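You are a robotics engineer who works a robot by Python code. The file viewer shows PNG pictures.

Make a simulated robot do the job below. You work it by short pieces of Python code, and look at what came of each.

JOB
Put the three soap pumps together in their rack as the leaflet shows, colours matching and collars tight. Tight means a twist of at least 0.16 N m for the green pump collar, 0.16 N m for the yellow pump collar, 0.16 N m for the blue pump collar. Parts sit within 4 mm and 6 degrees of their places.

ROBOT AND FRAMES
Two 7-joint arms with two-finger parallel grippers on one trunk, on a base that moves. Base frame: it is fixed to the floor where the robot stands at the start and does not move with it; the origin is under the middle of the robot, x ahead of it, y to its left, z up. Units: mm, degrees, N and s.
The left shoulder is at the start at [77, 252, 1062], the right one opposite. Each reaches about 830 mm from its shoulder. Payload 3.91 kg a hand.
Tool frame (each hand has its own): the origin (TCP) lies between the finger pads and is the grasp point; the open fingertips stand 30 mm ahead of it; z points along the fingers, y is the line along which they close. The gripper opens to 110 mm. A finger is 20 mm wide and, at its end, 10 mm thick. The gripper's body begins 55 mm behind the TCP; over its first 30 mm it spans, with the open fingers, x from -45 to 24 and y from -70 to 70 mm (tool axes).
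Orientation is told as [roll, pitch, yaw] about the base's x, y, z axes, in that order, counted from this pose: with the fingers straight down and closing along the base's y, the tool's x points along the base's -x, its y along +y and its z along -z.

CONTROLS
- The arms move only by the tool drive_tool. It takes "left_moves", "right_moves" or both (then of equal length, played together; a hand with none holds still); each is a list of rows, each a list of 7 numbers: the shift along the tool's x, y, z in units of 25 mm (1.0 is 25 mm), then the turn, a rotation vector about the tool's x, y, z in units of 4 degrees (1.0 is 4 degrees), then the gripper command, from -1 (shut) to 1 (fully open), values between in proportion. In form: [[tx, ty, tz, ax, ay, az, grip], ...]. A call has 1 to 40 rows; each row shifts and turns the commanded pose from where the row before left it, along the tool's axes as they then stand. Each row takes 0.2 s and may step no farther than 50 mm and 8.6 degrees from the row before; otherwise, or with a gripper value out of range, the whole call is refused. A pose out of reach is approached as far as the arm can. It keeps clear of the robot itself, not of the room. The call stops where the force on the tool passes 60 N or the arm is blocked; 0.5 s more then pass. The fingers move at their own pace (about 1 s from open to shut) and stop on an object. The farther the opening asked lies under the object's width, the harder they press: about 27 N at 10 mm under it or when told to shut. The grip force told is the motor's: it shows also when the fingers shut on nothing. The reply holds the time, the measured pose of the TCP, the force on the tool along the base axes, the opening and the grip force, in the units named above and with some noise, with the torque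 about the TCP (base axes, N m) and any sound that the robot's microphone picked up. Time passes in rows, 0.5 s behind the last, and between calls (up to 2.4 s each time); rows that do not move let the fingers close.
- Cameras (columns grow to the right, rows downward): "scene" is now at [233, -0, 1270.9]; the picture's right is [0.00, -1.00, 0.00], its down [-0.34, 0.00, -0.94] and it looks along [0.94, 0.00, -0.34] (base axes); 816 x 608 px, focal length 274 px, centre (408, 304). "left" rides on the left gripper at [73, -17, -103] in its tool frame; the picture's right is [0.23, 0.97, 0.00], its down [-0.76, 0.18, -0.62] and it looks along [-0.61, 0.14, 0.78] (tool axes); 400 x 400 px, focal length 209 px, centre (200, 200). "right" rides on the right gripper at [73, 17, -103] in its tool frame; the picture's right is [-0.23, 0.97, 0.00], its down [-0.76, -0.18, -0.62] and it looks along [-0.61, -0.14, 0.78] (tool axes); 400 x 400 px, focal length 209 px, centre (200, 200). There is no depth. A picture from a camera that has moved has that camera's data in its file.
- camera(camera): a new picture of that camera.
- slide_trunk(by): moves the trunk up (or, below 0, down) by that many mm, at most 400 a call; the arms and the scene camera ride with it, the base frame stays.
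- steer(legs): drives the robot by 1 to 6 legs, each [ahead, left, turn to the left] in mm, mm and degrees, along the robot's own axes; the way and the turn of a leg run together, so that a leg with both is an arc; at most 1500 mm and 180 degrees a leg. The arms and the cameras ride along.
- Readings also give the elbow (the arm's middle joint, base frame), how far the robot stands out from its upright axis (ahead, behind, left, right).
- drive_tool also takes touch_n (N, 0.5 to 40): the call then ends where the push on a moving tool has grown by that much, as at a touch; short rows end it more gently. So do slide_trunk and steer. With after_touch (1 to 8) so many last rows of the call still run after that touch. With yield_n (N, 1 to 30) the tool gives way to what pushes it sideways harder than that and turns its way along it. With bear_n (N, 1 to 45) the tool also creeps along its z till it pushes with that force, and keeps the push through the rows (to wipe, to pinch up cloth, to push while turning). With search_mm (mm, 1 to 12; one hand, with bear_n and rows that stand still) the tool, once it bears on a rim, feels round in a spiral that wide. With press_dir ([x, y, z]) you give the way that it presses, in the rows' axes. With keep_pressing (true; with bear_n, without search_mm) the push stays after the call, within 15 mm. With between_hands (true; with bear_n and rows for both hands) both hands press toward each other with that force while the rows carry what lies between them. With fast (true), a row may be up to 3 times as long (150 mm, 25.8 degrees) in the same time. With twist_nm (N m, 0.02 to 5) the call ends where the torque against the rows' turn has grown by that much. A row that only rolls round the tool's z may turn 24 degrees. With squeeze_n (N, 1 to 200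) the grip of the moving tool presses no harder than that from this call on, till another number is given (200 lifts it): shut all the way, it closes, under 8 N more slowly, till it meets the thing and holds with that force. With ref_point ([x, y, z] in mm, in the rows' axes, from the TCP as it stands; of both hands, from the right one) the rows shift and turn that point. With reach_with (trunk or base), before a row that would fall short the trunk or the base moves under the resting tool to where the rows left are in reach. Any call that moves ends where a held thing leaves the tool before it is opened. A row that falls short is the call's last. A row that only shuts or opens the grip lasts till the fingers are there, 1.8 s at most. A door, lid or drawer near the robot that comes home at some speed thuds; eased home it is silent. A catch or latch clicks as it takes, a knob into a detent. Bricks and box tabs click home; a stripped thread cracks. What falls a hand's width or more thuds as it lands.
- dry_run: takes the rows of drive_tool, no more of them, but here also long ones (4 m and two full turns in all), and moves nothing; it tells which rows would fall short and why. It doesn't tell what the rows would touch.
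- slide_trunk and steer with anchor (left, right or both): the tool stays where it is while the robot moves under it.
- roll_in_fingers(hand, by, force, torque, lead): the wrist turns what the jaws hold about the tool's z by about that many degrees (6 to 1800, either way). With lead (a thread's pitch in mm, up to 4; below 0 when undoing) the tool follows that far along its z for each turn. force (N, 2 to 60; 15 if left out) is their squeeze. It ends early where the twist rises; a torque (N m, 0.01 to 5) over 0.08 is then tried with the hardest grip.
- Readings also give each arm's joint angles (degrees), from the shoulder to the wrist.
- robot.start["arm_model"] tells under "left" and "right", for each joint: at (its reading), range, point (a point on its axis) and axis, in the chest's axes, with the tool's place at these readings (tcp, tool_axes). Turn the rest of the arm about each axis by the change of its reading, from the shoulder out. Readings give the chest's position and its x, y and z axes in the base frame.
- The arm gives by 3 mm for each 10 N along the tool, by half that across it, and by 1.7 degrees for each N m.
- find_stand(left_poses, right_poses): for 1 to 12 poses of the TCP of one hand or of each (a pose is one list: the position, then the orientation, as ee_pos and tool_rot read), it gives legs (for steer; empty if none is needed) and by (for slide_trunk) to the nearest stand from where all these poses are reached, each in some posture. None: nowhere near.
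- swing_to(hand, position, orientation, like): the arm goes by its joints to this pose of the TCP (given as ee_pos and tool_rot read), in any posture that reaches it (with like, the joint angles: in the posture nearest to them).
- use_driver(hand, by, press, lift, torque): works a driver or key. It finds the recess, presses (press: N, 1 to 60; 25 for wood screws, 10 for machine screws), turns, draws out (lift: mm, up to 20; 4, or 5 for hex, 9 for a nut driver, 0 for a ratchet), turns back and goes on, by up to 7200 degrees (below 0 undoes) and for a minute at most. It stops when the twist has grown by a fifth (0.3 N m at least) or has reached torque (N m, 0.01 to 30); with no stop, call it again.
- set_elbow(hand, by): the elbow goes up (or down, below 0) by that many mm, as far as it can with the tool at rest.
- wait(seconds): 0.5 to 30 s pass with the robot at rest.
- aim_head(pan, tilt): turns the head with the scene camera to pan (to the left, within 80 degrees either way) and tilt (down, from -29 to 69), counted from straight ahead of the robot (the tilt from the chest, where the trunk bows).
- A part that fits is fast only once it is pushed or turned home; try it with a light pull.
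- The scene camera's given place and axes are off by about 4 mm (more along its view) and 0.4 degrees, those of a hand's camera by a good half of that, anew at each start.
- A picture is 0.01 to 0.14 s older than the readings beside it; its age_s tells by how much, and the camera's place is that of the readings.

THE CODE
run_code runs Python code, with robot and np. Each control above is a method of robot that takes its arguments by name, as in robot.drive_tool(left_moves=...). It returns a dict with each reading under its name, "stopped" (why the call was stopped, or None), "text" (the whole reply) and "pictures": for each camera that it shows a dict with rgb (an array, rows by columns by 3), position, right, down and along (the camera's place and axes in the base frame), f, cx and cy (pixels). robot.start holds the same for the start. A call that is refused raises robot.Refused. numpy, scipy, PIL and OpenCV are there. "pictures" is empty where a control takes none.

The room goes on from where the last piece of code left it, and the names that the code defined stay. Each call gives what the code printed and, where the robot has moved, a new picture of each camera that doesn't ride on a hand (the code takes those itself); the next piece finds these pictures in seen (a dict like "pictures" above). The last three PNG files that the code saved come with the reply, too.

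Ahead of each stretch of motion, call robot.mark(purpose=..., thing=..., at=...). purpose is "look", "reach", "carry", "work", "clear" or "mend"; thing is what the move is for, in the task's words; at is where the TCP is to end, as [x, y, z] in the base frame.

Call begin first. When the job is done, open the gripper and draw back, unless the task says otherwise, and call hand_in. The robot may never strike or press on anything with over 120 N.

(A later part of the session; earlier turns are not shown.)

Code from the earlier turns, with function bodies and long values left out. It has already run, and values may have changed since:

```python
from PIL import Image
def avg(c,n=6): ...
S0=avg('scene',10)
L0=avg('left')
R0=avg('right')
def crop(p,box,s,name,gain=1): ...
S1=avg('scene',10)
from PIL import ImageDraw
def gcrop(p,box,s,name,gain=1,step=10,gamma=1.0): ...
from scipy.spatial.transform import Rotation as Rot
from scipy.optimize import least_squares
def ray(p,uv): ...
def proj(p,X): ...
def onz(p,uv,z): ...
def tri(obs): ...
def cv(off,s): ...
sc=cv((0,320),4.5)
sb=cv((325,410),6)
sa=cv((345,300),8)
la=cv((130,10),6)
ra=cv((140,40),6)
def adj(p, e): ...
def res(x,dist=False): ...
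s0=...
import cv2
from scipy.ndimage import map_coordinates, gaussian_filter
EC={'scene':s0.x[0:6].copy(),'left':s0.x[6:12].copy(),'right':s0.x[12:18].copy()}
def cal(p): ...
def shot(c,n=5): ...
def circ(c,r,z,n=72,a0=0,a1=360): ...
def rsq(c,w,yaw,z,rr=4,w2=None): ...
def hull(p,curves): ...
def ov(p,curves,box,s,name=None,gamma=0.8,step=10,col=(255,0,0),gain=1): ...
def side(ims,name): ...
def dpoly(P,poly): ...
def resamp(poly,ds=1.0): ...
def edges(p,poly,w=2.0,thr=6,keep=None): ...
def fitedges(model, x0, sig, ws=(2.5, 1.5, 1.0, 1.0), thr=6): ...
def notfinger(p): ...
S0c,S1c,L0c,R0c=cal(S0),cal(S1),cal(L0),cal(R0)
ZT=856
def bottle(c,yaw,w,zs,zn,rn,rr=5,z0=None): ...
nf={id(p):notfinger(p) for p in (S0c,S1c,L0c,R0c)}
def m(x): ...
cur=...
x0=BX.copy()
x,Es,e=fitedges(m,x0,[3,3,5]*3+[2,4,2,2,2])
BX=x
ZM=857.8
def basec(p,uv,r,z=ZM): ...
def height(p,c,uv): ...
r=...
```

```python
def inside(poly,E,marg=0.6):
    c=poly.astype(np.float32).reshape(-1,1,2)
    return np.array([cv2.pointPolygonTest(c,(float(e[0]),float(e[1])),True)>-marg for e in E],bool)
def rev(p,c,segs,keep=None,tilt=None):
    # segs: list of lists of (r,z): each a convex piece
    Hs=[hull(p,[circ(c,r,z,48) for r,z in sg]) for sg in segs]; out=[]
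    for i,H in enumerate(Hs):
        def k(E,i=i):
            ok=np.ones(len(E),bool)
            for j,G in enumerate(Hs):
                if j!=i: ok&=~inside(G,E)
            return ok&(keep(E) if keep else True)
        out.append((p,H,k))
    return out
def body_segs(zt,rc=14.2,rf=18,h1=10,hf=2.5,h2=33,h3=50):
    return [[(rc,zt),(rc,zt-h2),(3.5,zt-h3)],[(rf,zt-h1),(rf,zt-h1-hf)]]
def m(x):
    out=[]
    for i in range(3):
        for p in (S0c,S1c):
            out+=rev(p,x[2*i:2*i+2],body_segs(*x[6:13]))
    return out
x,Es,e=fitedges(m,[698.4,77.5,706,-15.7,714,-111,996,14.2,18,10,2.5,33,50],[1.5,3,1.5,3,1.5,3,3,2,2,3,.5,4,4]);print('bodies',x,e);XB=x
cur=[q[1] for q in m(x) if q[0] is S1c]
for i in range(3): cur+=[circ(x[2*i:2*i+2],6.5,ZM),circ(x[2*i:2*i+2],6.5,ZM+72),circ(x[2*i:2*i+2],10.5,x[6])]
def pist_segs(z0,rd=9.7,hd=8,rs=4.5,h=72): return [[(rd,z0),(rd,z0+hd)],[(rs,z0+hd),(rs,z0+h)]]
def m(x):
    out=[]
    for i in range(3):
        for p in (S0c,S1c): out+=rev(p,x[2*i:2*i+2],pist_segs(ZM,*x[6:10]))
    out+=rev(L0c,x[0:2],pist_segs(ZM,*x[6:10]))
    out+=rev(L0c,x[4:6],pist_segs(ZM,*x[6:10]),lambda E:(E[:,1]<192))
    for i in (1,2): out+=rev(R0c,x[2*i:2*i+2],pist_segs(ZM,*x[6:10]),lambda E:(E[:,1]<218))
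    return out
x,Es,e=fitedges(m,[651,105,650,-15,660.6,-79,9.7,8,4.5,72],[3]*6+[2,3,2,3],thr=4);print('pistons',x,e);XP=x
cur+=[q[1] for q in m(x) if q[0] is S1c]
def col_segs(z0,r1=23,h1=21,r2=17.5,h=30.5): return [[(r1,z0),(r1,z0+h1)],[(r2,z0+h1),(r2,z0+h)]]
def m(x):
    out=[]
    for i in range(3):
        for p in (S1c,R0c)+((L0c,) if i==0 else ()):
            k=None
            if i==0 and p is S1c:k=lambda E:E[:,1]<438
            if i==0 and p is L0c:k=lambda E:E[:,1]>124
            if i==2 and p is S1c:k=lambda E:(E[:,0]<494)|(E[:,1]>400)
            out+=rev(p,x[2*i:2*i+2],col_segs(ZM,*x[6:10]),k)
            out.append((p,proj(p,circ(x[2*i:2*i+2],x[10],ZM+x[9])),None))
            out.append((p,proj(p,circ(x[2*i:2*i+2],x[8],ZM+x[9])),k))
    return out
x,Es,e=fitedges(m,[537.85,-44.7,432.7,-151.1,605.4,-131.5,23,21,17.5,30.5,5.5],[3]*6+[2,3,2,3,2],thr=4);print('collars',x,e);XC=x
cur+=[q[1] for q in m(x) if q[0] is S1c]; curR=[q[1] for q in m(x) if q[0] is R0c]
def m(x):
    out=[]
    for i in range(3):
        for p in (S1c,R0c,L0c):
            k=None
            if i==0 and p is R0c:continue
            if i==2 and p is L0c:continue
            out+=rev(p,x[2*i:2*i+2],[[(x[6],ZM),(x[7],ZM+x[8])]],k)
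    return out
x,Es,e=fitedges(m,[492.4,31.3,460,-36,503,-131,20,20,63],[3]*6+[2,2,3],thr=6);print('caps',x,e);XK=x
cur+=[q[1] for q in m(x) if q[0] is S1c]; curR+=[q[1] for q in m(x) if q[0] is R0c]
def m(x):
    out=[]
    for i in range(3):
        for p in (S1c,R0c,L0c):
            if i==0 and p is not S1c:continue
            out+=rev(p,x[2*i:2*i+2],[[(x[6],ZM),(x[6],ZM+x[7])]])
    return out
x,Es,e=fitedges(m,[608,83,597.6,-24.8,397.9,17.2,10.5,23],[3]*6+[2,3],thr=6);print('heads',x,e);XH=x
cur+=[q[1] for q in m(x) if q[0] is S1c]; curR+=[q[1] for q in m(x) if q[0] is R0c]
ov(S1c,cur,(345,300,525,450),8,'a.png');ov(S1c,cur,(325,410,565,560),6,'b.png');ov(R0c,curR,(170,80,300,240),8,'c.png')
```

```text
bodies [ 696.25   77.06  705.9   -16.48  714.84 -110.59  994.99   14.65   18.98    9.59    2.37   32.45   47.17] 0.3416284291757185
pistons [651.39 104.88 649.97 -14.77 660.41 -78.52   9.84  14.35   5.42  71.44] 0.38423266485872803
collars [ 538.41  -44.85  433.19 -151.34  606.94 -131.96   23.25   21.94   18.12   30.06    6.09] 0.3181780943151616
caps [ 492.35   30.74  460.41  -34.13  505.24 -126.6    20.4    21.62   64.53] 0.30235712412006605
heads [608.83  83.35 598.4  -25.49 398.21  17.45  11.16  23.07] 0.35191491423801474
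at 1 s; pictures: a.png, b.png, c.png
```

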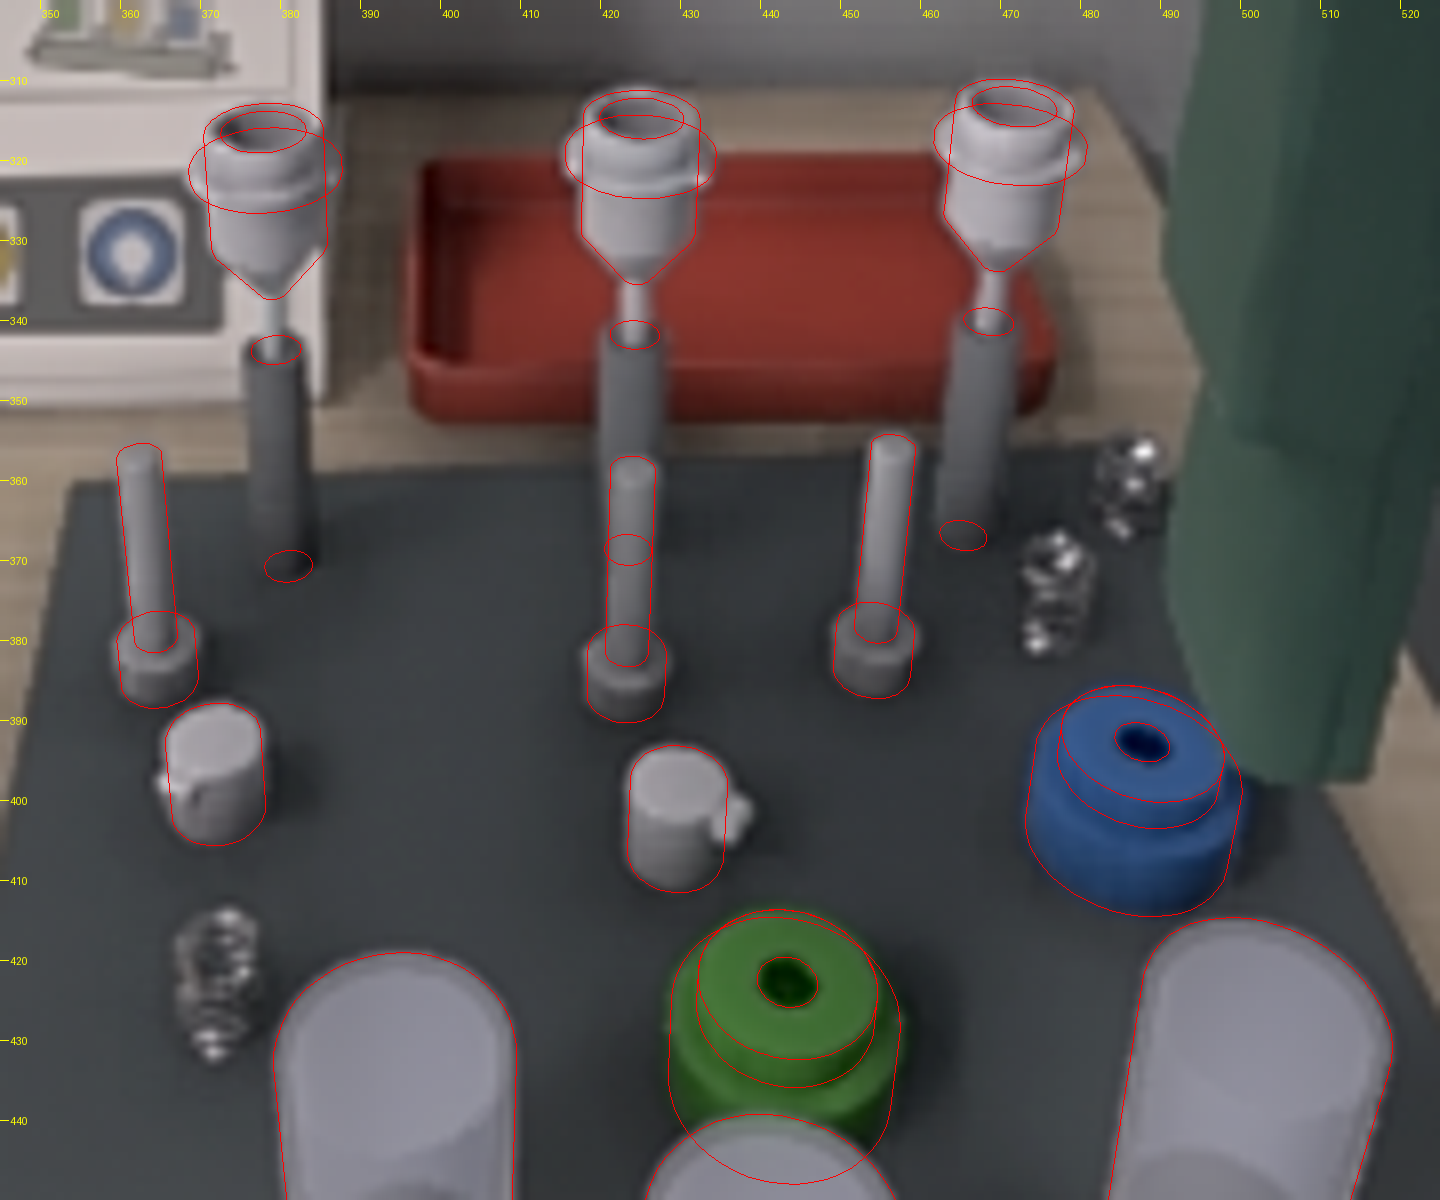

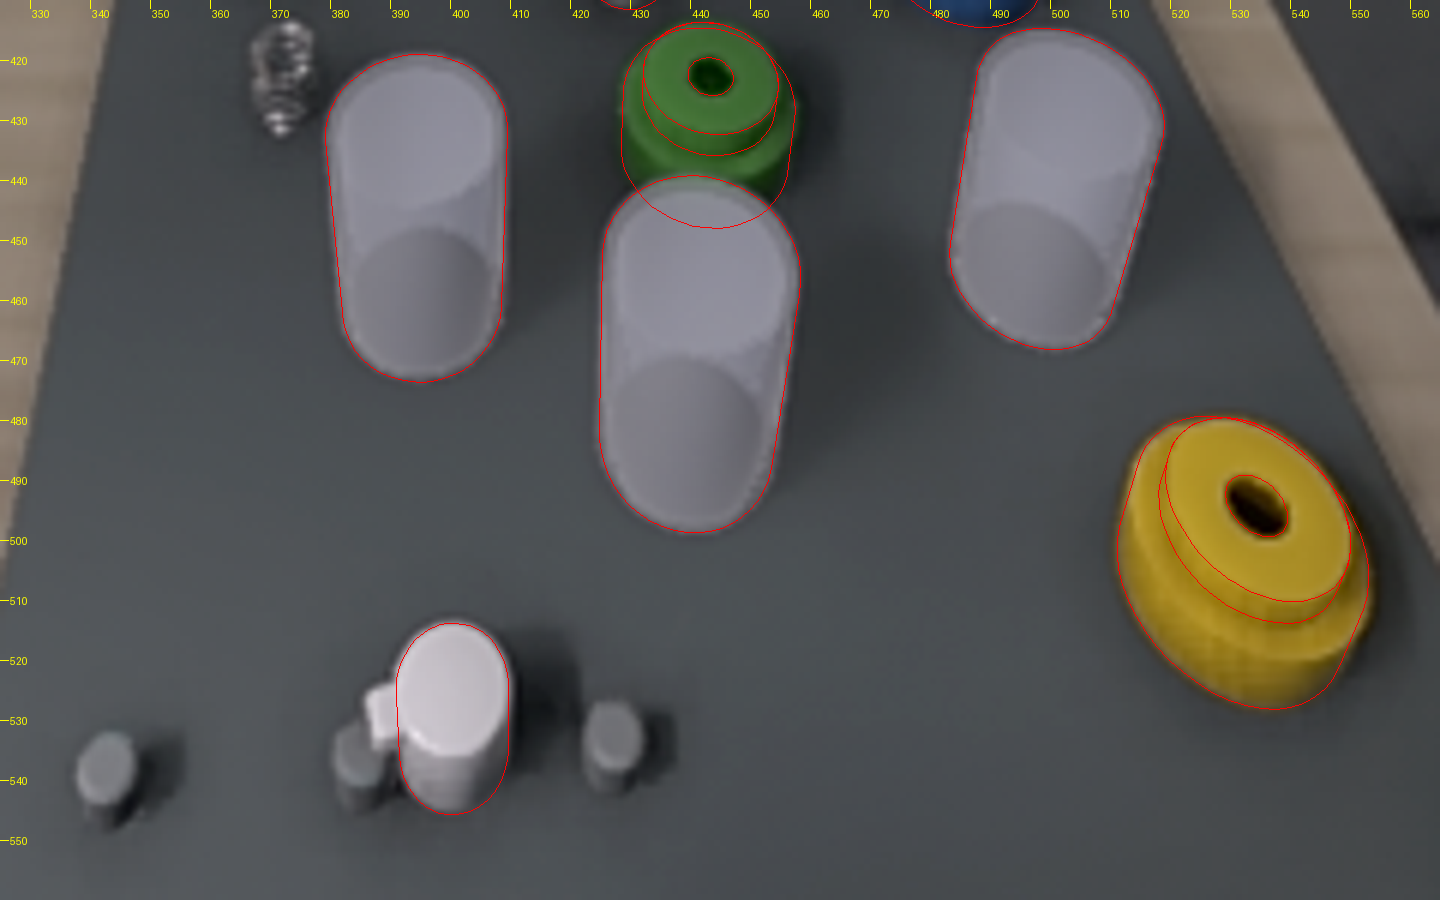

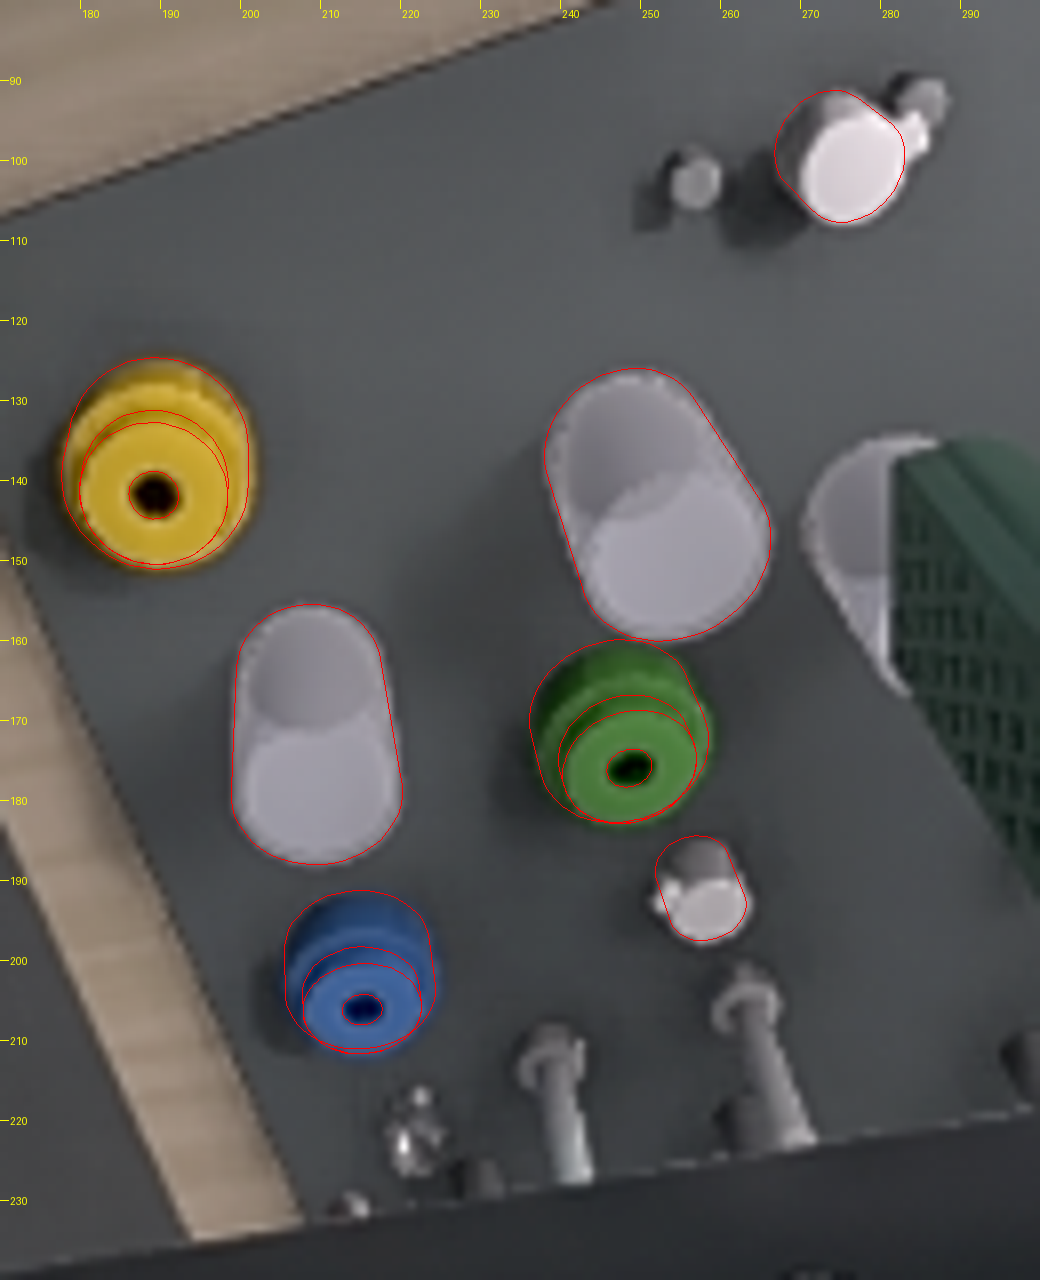

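```python
POCK={'g':np.array([402.2,393.0]),'y':np.array([406.6,305.9]),'b':np.array([410.9,218.9])}
RY=2.95
bott=[[547.7,304.7,965,0,0,-27.5],[532.3,425.2,965,0,0,26.8],[638,314,965,0,0,-5]]
rack=[[402,393,965,0,0,3],[402,393,1130,0,0,3],[411,219,1130,0,0,3]]
far=[[696,77,1010,0,0,0],[715,-111,1075,0,0,0],[720,-156,885,0,0,0],[433,-151,890,0,0,0],[398,17,890,0,0,0]]
def fs(**k):
    try:
        r=robot.find_stand(**k); return r['text']
    except Exception as e: return repr(e)
print('L bottles+rack',fs(left_poses=bott+rack))
print('L all',fs(left_poses=bott+rack+far))
print('R far',fs(right_poses=far))
print('R rack+far',fs(right_poses=rack+far))
print('both',fs(left_poses=bott+rack,right_poses=rack+far))
far2=[p[:5]+[-35] for p in far]
print('L all yawed',fs(left_poses=bott+rack+far2))
for q in far+far2: print(q,fs(left_poses=[q]))
for q in rack: print('R',q,fs(right_poses=[q]))
print(onz(R0c,ra(0,270),856),onz(R0c,ra(780,0),856),onz(L0c,(345,1),856),onz(L0c,(399,17),856))
```

```text
L bottles+rack legs: [[75.0, 0.0, 0.0]]
by: 0.0
L all legs: None
by: None
R far legs: [[75.0, 0.0, 0.0], [0.0, 0.0, 15.0]]
by: 100.0
R rack+far legs: [[0.0, 75.0, 0.0], [0.0, 0.0, 30.0]]
by: 100.0
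both legs: None
by: None
L all yawed legs: None
by: None
[696, 77, 1010, 0, 0, 0] legs: [[75.0, 0.0, 0.0], [0.0, 0.0, -15.0]]
by: 0.0
[715, -111, 1075, 0, 0, 0] legs: [[0.0, 0.0, -60.0]]
by: 100.0
[720, -156, 885, 0, 0, 0] legs: [[0.0, 0.0, -60.0]]
by: 0.0
[433, -151, 890, 0, 0, 0] legs: [[75.0, 0.0, 0.0]]
by: 0.0
[398, 17, 890, 0, 0, 0] legs: []
by: 0.0
[696, 77, 1010, 0, 0, -35] legs: [[75.0, 0.0, 0.0], [0.0, 0.0, -15.0]]
by: 0.0
[715, -111, 1075, 0, 0, -35] legs: [[0.0, 0.0, -60.0]]
by: 100.0
[720, -156, 885, 0, 0, -35] legs: [[0.0, 0.0, -60.0]]
by: 0.0
[433, -151, 890, 0, 0, -35] legs: [[75.0, 0.0, 0.0]]
by: 0.0
[398, 17, 890, 0, 0, -35] legs: []
by: 0.0
R [402, 393, 965, 0, 0, 3] legs: [[75.0, 150.0, 0.0], [0.0, 0.0, 15.0]]
by: 0.0
R [402, 393, 1130, 0, 0, 3] legs: [[75.0, 300.0, 0.0]]
by: 0.0
R [411, 219, 1130, 0, 0, 3] legs: [[75.0, 75.0, 0.0]]
by: 100.0
[ 322.29 -214.49  856.  ] [309.99  14.6  856.  ] [294.67 386.09 856.  ] [291.96 463.8  856.  ]
at 1 s; pictures: scene
```

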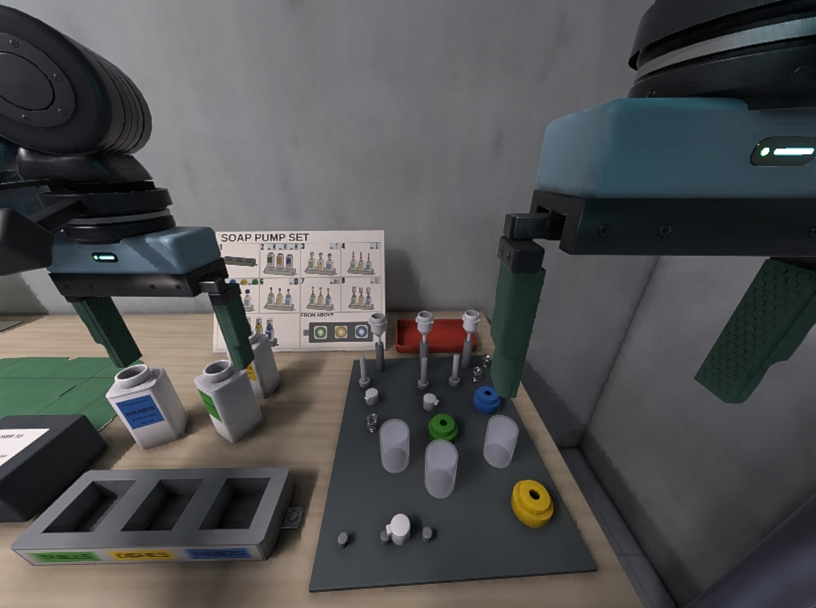

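```python
print('pole foot',onz(R0c,(97,116),40),'foot ends',onz(R0c,(86,74),40),onz(R0c,(145,192),40))
print('room corner',onz(S1c,(580,447),100),onz(R0c,(159,179),100))
for uv in [(0,172),(0,214),(40,150),(50,165)]:
    print(uv,height(R0c,onz(R0c,(97,116),40)[:2],uv))
print('wall',onz(S1c,(482,311),856),onz(S1c,(100,315),856))
print('leaflet',onz(S1c,(213,352),856),onz(S1c,(386,350),856))
print('box',onz(S1c,sc(485,570),856),onz(S1c,sc(120,905),856),tri([(S1c,sc(378,428)),(L0c,la(1303,1052))]))
AM=robot.start['arm_model']
CH_R=np.array(robot.start['chest axes']).T; CH_P=np.array(robot.start['chest position'])
def rotm(a,t):
    K=np.array([[0,-a[2],a[1]],[a[2],0,-a[0]],[-a[1],a[0],0]]);return np.eye(3)+np.sin(t)*K+(1-np.cos(t))*K@K
def fk(h,q):
    m=AM[h];R=np.eye(3);t=np.zeros(3);pts=[];axs=[]
    for i in range(7):
        a=np.array(m['axis'][i]);a=a/np.linalg.norm(a);p=np.array(m['point'][i]);pts.append(R@p+t);axs.append(R@a)
        Ri=rotm(a,np.radians(q[i]-m['at'][i]));t=R@(p-Ri@p)+t;R=R@Ri
    return R@np.array(m['tcp'])+t,R@np.array(m['tool_axes']).T,np.array(pts),np.array(axs)
R_DOWN=np.diag([-1.,1,-1])
def R_of(rpy): return Rot.from_euler('xyz',rpy,degrees=True).as_matrix()@R_DOWN
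def rpy_of(R): return Rot.from_matrix(R@R_DOWN.T).as_euler('xyz',degrees=True)
def chest(stand):
    x,y,hd,dz=stand;Rz=rotm([0,0,1],np.radians(hd));return Rz@CH_R,Rz@CH_P+np.array([x,y,dz])
def ik(h,pos,rpy,stand,q0=None,it=60):
    Rc,pc=chest(stand);pt=Rc.T@(np.array(pos)-pc);Rt=Rc.T@R_of(rpy);rg=np.array(AM[h]['range']);lo=rg[:,0]+1;hi=rg[:,1]-1
    q=np.clip(np.array(AM[h]['at'] if q0 is None else q0,float),lo+.01,hi-.01)
    def f(q):
        p,R,_,_=fk(h,q);return np.r_[p-pt,200*Rot.from_matrix(R@Rt.T).as_rotvec()]
    def J(q):
        p,R,P,A=fk(h,q);return np.vstack([np.cross(A,p-P).T,200*A.T])*np.pi/180
    s=least_squares(f,q,J,bounds=(lo,hi),max_nfev=it);return s.x,np.linalg.norm(s.fun),Rc@fk(h,s.x)[2][3]+pc
print(ik('left',[439.6,234.4,1110.3],[0,0,0],(0,0,0,0)))
for st in [(0,0,0,0),(60,0,0,100),(60,100,0,100),(60,75,30,100),(40,75,25,100),(60,120,20,100),(60,120,20,150)]:
    print(st,'L',[round(ik('left',p[:3],p[3:],st)[1]) for p in bott+rack],'R',[round(ik('right',p[:3],p[3:],st)[1]) for p in rack+far])
```

```text
pole foot [ 501.64 -753.52   40.  ] foot ends [ 300.61 -698.56   40.  ] [1071.38 -695.1    40.  ]
room corner [1081.58 -765.37  100.  ] [ 953.33 -533.07  100.  ]
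(0, 172) [ 459.52 -764.98  724.91]
(0, 214) [ 537.71 -738.95  838.38]
(40, 150) [ 473.88 -761.71  541.97]
(50, 165) [ 528.89 -742.95  568.62]
wall [ 986.   -204.41  856.  ] [925.35 962.67 856.  ]
leaflet [754.1  494.97 856.  ] [774.93  74.36 856.  ]
box [502.22 496.98 856.  ] [398.47 495.72 856.  ] (array([505.61, 504.16, 923.33]), [array([-0.6,  0.2]), array([-0.4,  0.1])])
(array([ 144.76,   46.95,  -75.88,  105.81,  115.04, -113.99,   66.23]), np.float64(0.02118081829307745), array([ 303.63,  475.56, 1163.75]))
(0, 0, 0, 0) L [0, 1, 0, 0, 13, 0] R [136, 144, 24, 52, 31, 16, 2, 0]
(60, 0, 0, 100) L [2, 4, 0, 3, 2, 0] R [136, 135, 7, 6, 1, 2, 2, 0]
(60, 100, 0, 100) L [1, 6, 0, 1, 0, 0] R [62, 61, 0, 3, 1, 5, 3, 0]
(60, 75, 30, 100) L [0, 0, 24, 0, 0, 0] R [0, 1, 0, 0, 1, 1, 43, 41]
(40, 75, 25, 100) L [0, 0, 15, 0, 0, 0] R [1, 2, 0, 0, 0, 2, 20, 14]
(60, 120, 20, 100) L [0, 0, 3, 0, 0, 0] R [0, 1, 0, 0, 1, 3, 17, 27]
(60, 120, 20, 150) L [0, 0, 3, 0, 0, 0] R [0, 0, 0, 0, 0, 3, 2, 11]
at 1 s; pictures: none, as the robot has not moved
```

```python
print('pocket floor',height(S1c,(438,248.9),sc(1058,775)),height(S1c,(433.6,335.9),sc(765,783)),height(L0c,(429.2,422.9),la(1097,636)),height(L0c,(433.6,335.9),la(797,580)))
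print('leg',onz(R0c,ra(255,120),0))
from scipy.spatial.transform import Slerp
ST={'r':robot.wait.__self__ if False else None}
LAST=dict(r)   # last reading
GR={'left':1.0,'right':1.0}
def g_of(w): return float(np.clip(w/55-1,-1,1))
def pose(h,r=None):
    r=LAST if r is None else r
    return np.array(r[h+'_ee_pos'],float),R_of(r[h+'_tool_rot'])
def plan(h,wps,v=40,w=7.0,acc=14,blend=25,start=None,g0=None,vend=0):
    # wps: list of (pos, rpy or R, grip or None); returns list of (p,R,g), one per row
    p0,R0_=pose(h) if start is None else start
    Ps=[p0];Rs=[R0_];Gs=[GR[h] if g0 is None else g0]
    for q in wps:
        Ps.append(np.array(q[0],float)); o=q[1]
        Rs.append(Rs[-1] if o is None else (np.array(o) if np.ndim(o)==2 else R_of(o))); Gs.append(Gs[-1] if len(q)<3 or q[2] is None else q[2])
    L=[max(np.linalg.norm(Ps[i+1]-Ps[i]),np.degrees(Rot.from_matrix(Rs[i].T@Rs[i+1]).magnitude())*v/w,1e-3) for i in range(len(wps))]
    S=np.r_[0,np.cumsum(L)]; RV=[np.zeros(3)]
    sl=Slerp(S,Rot.from_matrix(np.array(Rs))); Ps=np.array(Ps)
    def at(s):
        b=min(blend,s,S[-1]-s); ss=np.clip(s+np.linspace(-b,b,9),0,S[-1])
        p=np.stack([np.interp(ss,S,Ps[:,k]) for k in range(3)],1).mean(0)
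        return p,sl(ss).mean().as_matrix(),float(np.interp(s,S,Gs))
    D=S[-1]; vv=min(v,np.sqrt(D*acc)); T=D/vv+vv/acc; n=max(int(np.ceil(T)),1); out=[]
    for i in range(1,n+1):
        t=T*i/n; ta=vv/acc
        s=0.5*acc*t*t if t<ta else (D-0.5*acc*(T-t)**2 if t>T-ta else 0.5*acc*ta*ta+vv*(t-ta))
        out.append(at(min(max(s,0),D)))
    return out
def rows(h,tr,start=None):
    p,R=pose(h) if start is None else start; out=[]
    for q,Q,g in tr:
        out.append([float(a) for a in np.r_[R.T@(q-p)/25,np.degrees(Rot.from_matrix(R.T@Q).as_rotvec())/4,np.clip(g,-1,1)]]); p,R=q,Q
    return out
def show(r,hs=('left','right')):
    for h in hs: print(h[0].upper(),'t',r['time'],r[h+'_ee_pos'],r[h+'_tool_rot'],'F',r[h+'_contact_force'],'T',r[h+'_torque'],'w',r[h+'_width'],'gf',r[h+'_grasp_force'],'q',r[h+'_joint angles'])
    ex=[l for l in r['text'].split('\n') if not l.startswith(('left_','right_','time','trunk tr','robot x','stands','chest','head pan'))]
    if ex or r['stopped']: print('   >>',r['stopped'],ex)
def upd(r):
    LAST.clear();LAST.update(r); return r
def run(quiet=False,**k):
    trs={h:k.pop(h) for h in ('left','right') if h in k}; n=max(len(t) for t in trs.values()); a={}
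    for h,t in trs.items(): a[h+'_moves']=rows(h,list(t)+[t[-1]]*(n-len(t)))
    r=upd(robot.drive_tool(**a,**k))
    for h,t in trs.items(): GR[h]=t[-1][2]
    if not quiet:
        show(r,list(trs))
        for h,t in trs.items(): print('   err',pose(h)[0]-t[-1][0],np.degrees(Rot.from_matrix(pose(h)[1]@t[-1][1].T).as_rotvec()),'rows',n)
    return r
def dry(**k):
    a={h+'_moves':rows(h,t) for h,t in k.items()}
    return robot.dry_run(**a)['text']
upd(r)
tr=plan('left',[([547.7,304.7,1032],[0,0,-27.5],g_of(80))])
print(len(tr),dry(left=tr))
for wp in [([547.7,304.7,957],[0,0,-27.5]),([402.2,393,1005],[0,0,3]),([532.3,425.2,1032],[0,0,26.8]),([638,314,1032],[0,0,-5]),([402.2,393,1040],[0,0,3])]:
    print(wp,dry(left=plan('left',[([547.7,304.7,1032],[0,0,-27.5]),wp])))
```

```text
pocket floor [438.91 248.11 859.34] [433.79 335.78 859.6 ] [428.03 423.25 857.54] [432.95 336.26 858.88]
leg [ 358.41 -204.16    0.  ]
Traceback (most recent call last):
  File "code13", line 6, in <module>
    LAST=dict(r)   # last reading
TypeError: 'int' object is not iterable
at 1 s; pictures: none, as the robot has not moved
```

```python
LAST=dict(robot.start)
GR={'left':1.0,'right':1.0}
def g_of(w): return float(np.clip(w/55-1,-1,1))
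def pose(h,r=None):
    r=LAST if r is None else r
    return np.array(r[h+'_ee_pos'],float),R_of(r[h+'_tool_rot'])
def plan(h,wps,v=40,w=7.0,acc=14,blend=25,start=None,g0=None):
    p0,R0_=pose(h) if start is None else start
    Ps=[p0];Rs=[R0_];Gs=[GR[h] if g0 is None else g0]
    for q in wps:
        Ps.append(np.array(q[0],float)); o=q[1]
        Rs.append(Rs[-1] if o is None else (np.array(o) if np.ndim(o)==2 else R_of(o))); Gs.append(Gs[-1] if len(q)<3 or q[2] is None else q[2])
    L=[max(np.linalg.norm(Ps[i+1]-Ps[i]),np.degrees(Rot.from_matrix(Rs[i].T@Rs[i+1]).magnitude())*v/w,1e-3) for i in range(len(wps))]
    S=np.r_[0,np.cumsum(L)]
    sl=Slerp(S,Rot.from_matrix(np.array(Rs))); Ps=np.array(Ps)
    def at(s):
        b=min(blend,s,S[-1]-s); ss=np.clip(s+np.linspace(-b,b,9),0,S[-1])
        p=np.stack([np.interp(ss,S,Ps[:,k]) for k in range(3)],1).mean(0)
        return p,sl(ss).mean().as_matrix(),float(np.interp(s,S,Gs))
    D=S[-1]; vv=min(v,np.sqrt(D*acc)); T=D/vv+vv/acc; n=max(int(np.ceil(T)),1); out=[]
    for i in range(1,n+1):
        t=T*i/n; ta=vv/acc
        s=0.5*acc*t*t if t<ta else (D-0.5*acc*(T-t)**2 if t>T-ta else 0.5*acc*ta*ta+vv*(t-ta))
        out.append(at(min(max(s,0),D)))
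    return out
def rows(h,tr,start=None):
    p,R=pose(h) if start is None else start; out=[]
    for q,Q,g in tr:
        out.append([float(a) for a in np.r_[R.T@(q-p)/25,np.degrees(Rot.from_matrix(R.T@Q).as_rotvec())/4,np.clip(g,-1,1)]]); p,R=q,Q
    return out
def show(r,hs=('left','right')):
    for h in hs: print(h[0].upper(),'t',r['time'],r[h+'_ee_pos'],r[h+'_tool_rot'],'F',r[h+'_contact_force'],'T',r[h+'_torque'],'w',r[h+'_width'],'gf',r[h+'_grasp_force'],'q',r[h+'_joint angles'])
    ex=[l for l in r['text'].split('\n') if not l.startswith(('left_','right_','time','trunk tr','robot x','stands','chest','head pan'))]
    if ex or r['stopped']: print('   >>',r['stopped'],ex)
def upd(r):
    LAST.clear();LAST.update(r); return r
def run(quiet=False,**k):
    trs={h:k.pop(h) for h in ('left','right') if h in k}; n=max(len(t) for t in trs.values()); a={}
    for h,t in trs.items(): a[h+'_moves']=rows(h,list(t)+[t[-1]]*(n-len(t)))
    r=upd(robot.drive_tool(**a,**k))
    for h,t in trs.items(): GR[h]=t[-1][2]
    if not quiet:
        show(r,list(trs))
        for h,t in trs.items(): print('   err',pose(h)[0]-t[-1][0],np.degrees(Rot.from_matrix(pose(h)[1]@t[-1][1].T).as_rotvec()),'rows',n)
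    return r
def dry(**k):
    a={h+'_moves':rows(h,t) for h,t in k.items()}
    return robot.dry_run(**a)['text']
tr=plan('left',[([547.7,304.7,1032],[0,0,-27.5],g_of(80))])
print(len(tr),dry(left=tr))
for wp in [([547.7,304.7,957],[0,0,-27.5]),([402.2,393,1005],[0,0,3]),([532.3,425.2,1032],[0,0,26.8]),([638,314,1032],[0,0,-5]),([402.2,393,1040],[0,0,3])]:
    print(wp,dry(left=plan('left',[([547.7,304.7,1032],[0,0,-27.5]),wp])))
print(robot.camera(camera='left').keys())
```

```text
7 every row is in reach
([547.7, 304.7, 957], [0, 0, -27.5]) every row is in reach
([402.2, 393, 1005], [0, 0, 3]) every row is in reach
([532.3, 425.2, 1032], [0, 0, 26.8]) every row is in reach
([638, 314, 1032], [0, 0, -5]) every row is in reach
([402.2, 393, 1040], [0, 0, 3]) every row is in reach
dict_keys(['stopped', 'text', 'taken', 'pictures'])
at 1 s; pictures: scene
```

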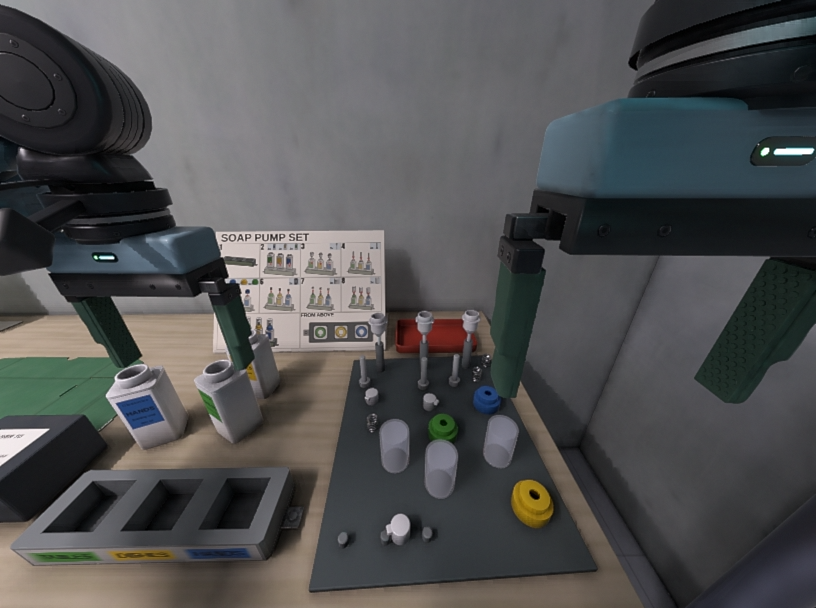

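```python
robot.mark(purpose='reach',thing='green bottle',at=[547.7,304.7,957])
r=run(left=plan('left',[([547.7,304.7,1032],[0,0,-27.5],g_of(80))]))
L1=shot('left'); S2=shot('scene'); L1c=cal(L1); S2c=cal(S2)
cur=[]
for i in range(3): cur+=bottle(BX[3*i:3*i+2],BX[3*i+2],*BX[9:14])
for k in POCK: cur.append(rsq(POCK[k],57,RY,892.5,0.1))
ov(L1c,cur,(0,0,400,260),3.5,'a.png',step=20)
```

```text
L t 3.1 [548.6, 303.4, 1031.6] [0.0, 0.2, -27.4] F [0.0, 0.3, 0.1] T [0.0, -0.01, 0.02] w 79.9 gf 0.1 q [138.1, 48.1, -86.1, 88.6, 100.5, -105.9, 14.8]
   >> None ["left joints allow a turn about the tool's z of: [180.0, -160.0]"]
   err [ 0.9 -1.3 -0.4] [0.09 0.18 0.1 ] rows 7
at 3 s; pictures: scene, a.png
```

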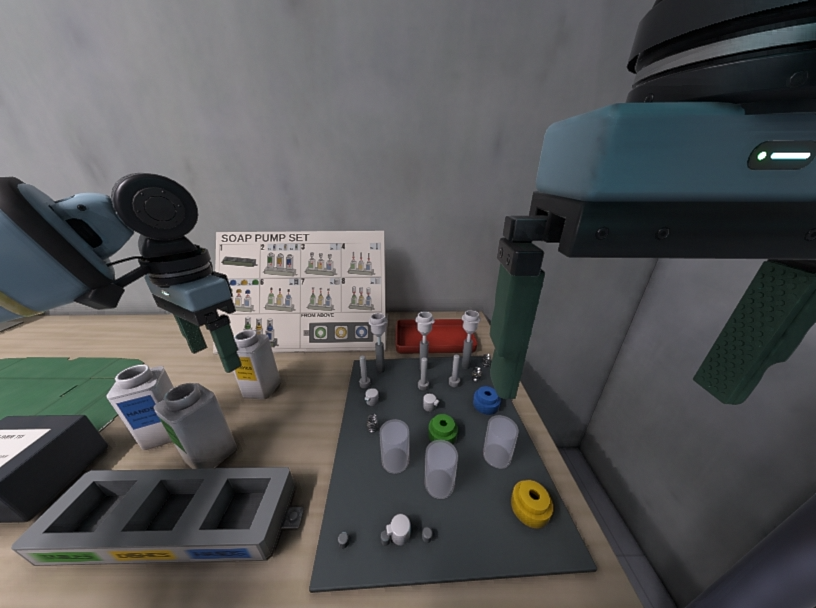

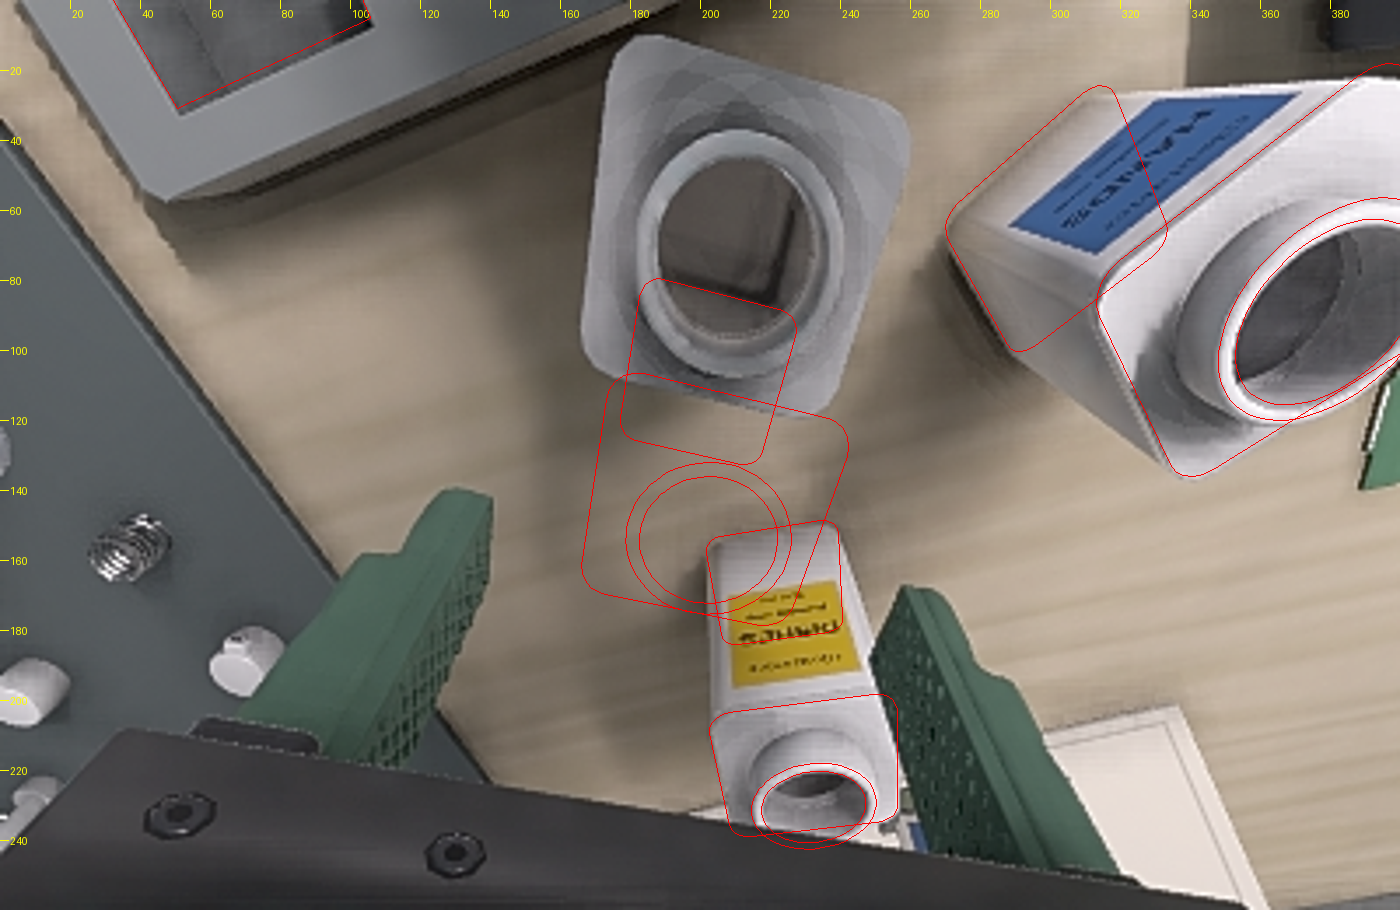

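```python
print(r['text'])
L1=shot('left'); S2=shot('scene'); L1c=cal(L1); S2c=cal(S2)
print(tri([(L1c,(211.3,69.3)),(S2c,(181,394))]))
c=onz(L1c,(211.3,69.3),986);print(c)
def fitbottle(c,yaw,pics,z0=ZT,keeps=None):
    dz=z0-ZT
    def m(x):
        b=bottle(x[:2],x[2],BX[9],BX[10]+dz,BX[11]+dz,BX[12],BX[13],z0=z0); out=[]
        for i,p in enumerate(pics):
            k=keeps[i] if keeps else nfs[i]
            out+=[(p,hull(p,b[:2]),k),(p,proj(p,b[3]),k)]
        return out
    nfs=[notfinger(p) for p in pics]
    x,Es,e=fitedges(m,[c[0],c[1],yaw],[5,5,8],ws=(3,2,1.5,1,1)); return x,e
x,e=fitbottle(c,-27.5,[L1c,S2c]);print(x,e); gB=x
cur=bottle(x[:2],x[2],*BX[9:14])
for i in (1,2): cur+=bottle(BX[3*i:3*i+2],BX[3*i+2],*BX[9:14])
ov(L1c,cur,(140,0,400,260),4.5,'a.png',step=20); ov(S2c,cur,(95,320,295,490),6,'b.png')
d=np.abs(S2['rgb'].astype(float)-S1['rgb']).max(-1); Image.fromarray(np.clip(d*3,0,255).astype(np.uint8)).resize((1224,912)).save('c.png')
```

```text
time: 3.1
left_ee_pos: [548.6, 303.4, 1031.6]
left_tool_rot: [0.0, 0.2, -27.4]
left_contact_force: [0.0, 0.3, 0.1]
left_torque: [0.0, -0.01, 0.02]
left_width: 79.9
left_grasp_force: 0.1
left_joint angles: [138.1, 48.1, -86.1, 88.6, 100.5, -105.9, 14.8]
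left_elbow: [313.4, 480.9, 1132.8]
right_ee_pos: [348.7, -109.8, 1175.6]
right_tool_rot: [0.0, 0.0, -0.1]
right_contact_force: [0.3, 0.3, -0.2]
right_torque: [0.0, 0.0, -0.04]
right_width: 110.0
right_grasp_force: 0.1
right_joint angles: [150.0, 27.4, -65.1, 106.7, 128.1, -115.1, 93.8]
right_elbow: [343.3, -382.0, 1220.4]
left joints allow a turn about the tool's z of: [180.0, -160.0]
trunk travel left (down, up): [-325.0, 189.0]
robot x, y, heading: [1.1, -2.8, -0.1]
stands out: [601.0, 311.0, 550.0, 452.0]
chest position: [58.6, -0.3, 1073.4]
chest axes: [[0.8463, 0.0, -0.5327], [0.0, 1.0, 0.0], [0.5327, 0.0, 0.8463]]
head pan, tilt: [1.8, 26.8]
(array([495.08, 323.16, 982.79]), [array([-0.6,  1.7]), array([-0.8,  0.5])])
[493.89 323.69 986.  ]
[493.98 324.36 -26.83] 0.45915227219792554
at 3 s; pictures: a.png, b.png, c.png
```

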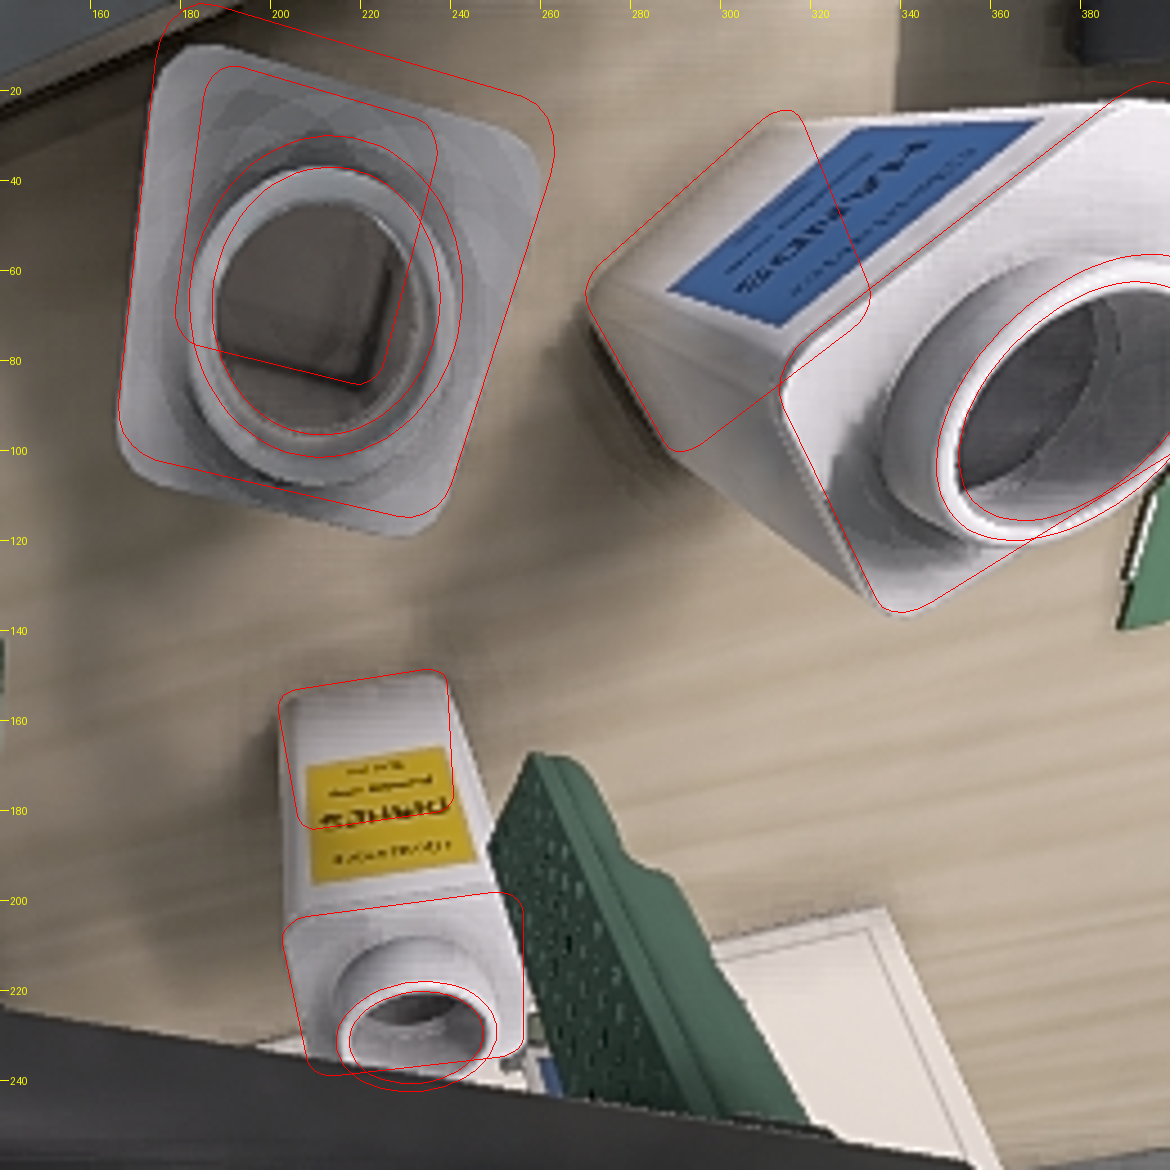

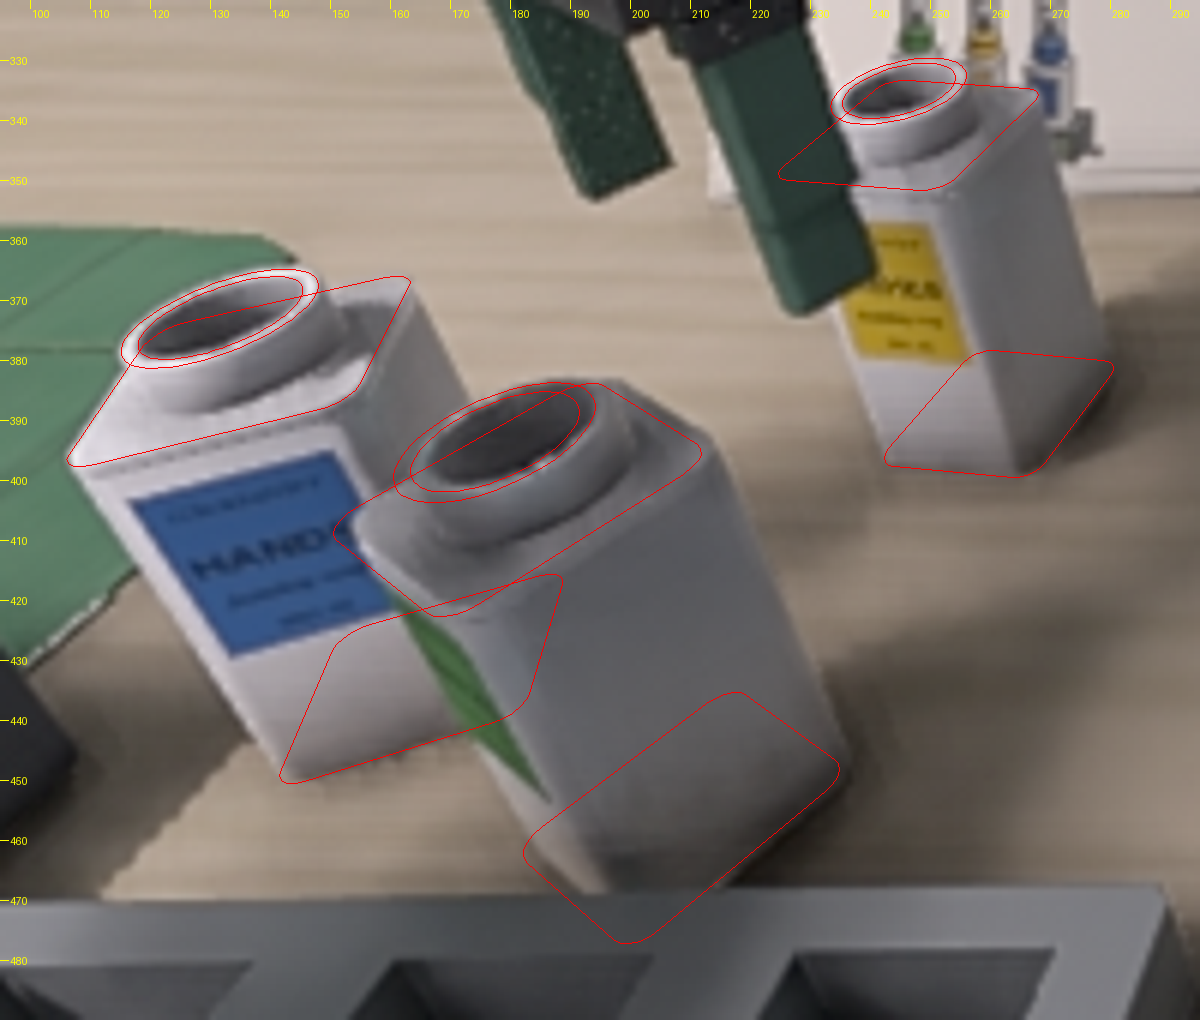

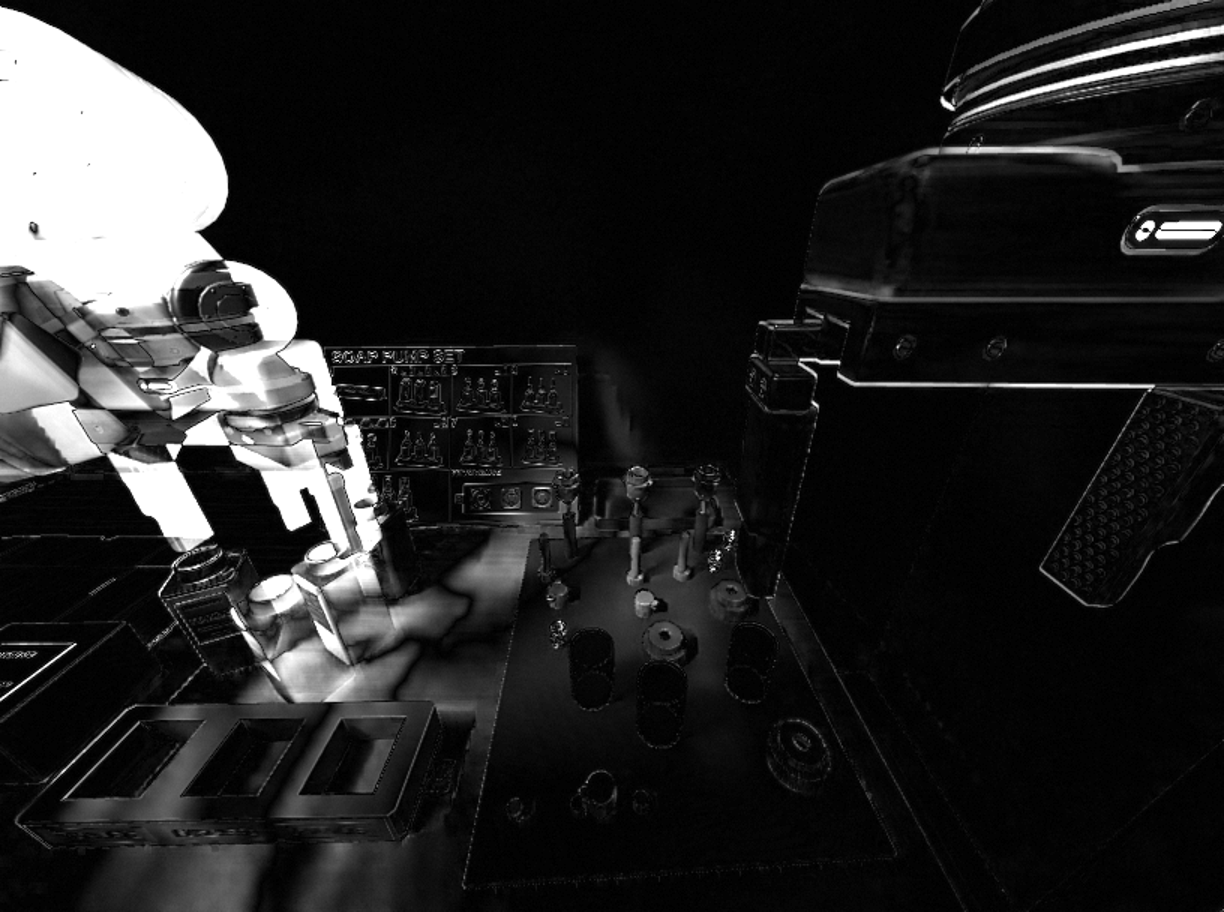

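```python
x,e=fitbottle([496.8,322.6],-27,[L1c,S2c],keeps=[None,lambda E:(E[:,1]<466)&((E[:,0]>196)|(E[:,1]>430)|(E[:,1]<405))]);print(x,e); gB=x
print(fitbottle([496.8,322.6],-27,[L1c]),fitbottle([496.8,322.6],-27,[S2c],keeps=[lambda E:(E[:,1]<466)]))
print('yellow',fitbottle(BX[6:8],BX[8],[L1c],keeps=[lambda E:(E[:,1]<234)&(E[:,0]<246)]),fitbottle(BX[6:8],BX[8],[S2c]),'blue',fitbottle(BX[3:5],BX[5],[L1c]))
cur=bottle(x[:2],x[2],*BX[9:14])
side([ov(L1c,cur,(150,0,280,130),6,None,step=20), ov(S2c,cur,(140,370,250,490),6,None)],'a.png')
gcrop(S2,(210,225,392,358),7,'b.png')
```

```text
[497.24 322.76 -26.8 ] 0.44224143179059333
(array([497.29, 322.74, -26.84]), np.float64(0.3855117491854465)) (array([496.02, 322.24, -26.77]), np.float64(0.35156089492151094))
yellow (array([638.36, 314.38,  -4.34]), np.float64(0.30160016425329517)) (array([638.16, 313.77,  -6.73]), np.float64(0.33689674130676966)) blue (array([534.03, 425.01,  27.62]), np.float64(0.48065476535617335))
at 3 s; pictures: a.png, b.png
```

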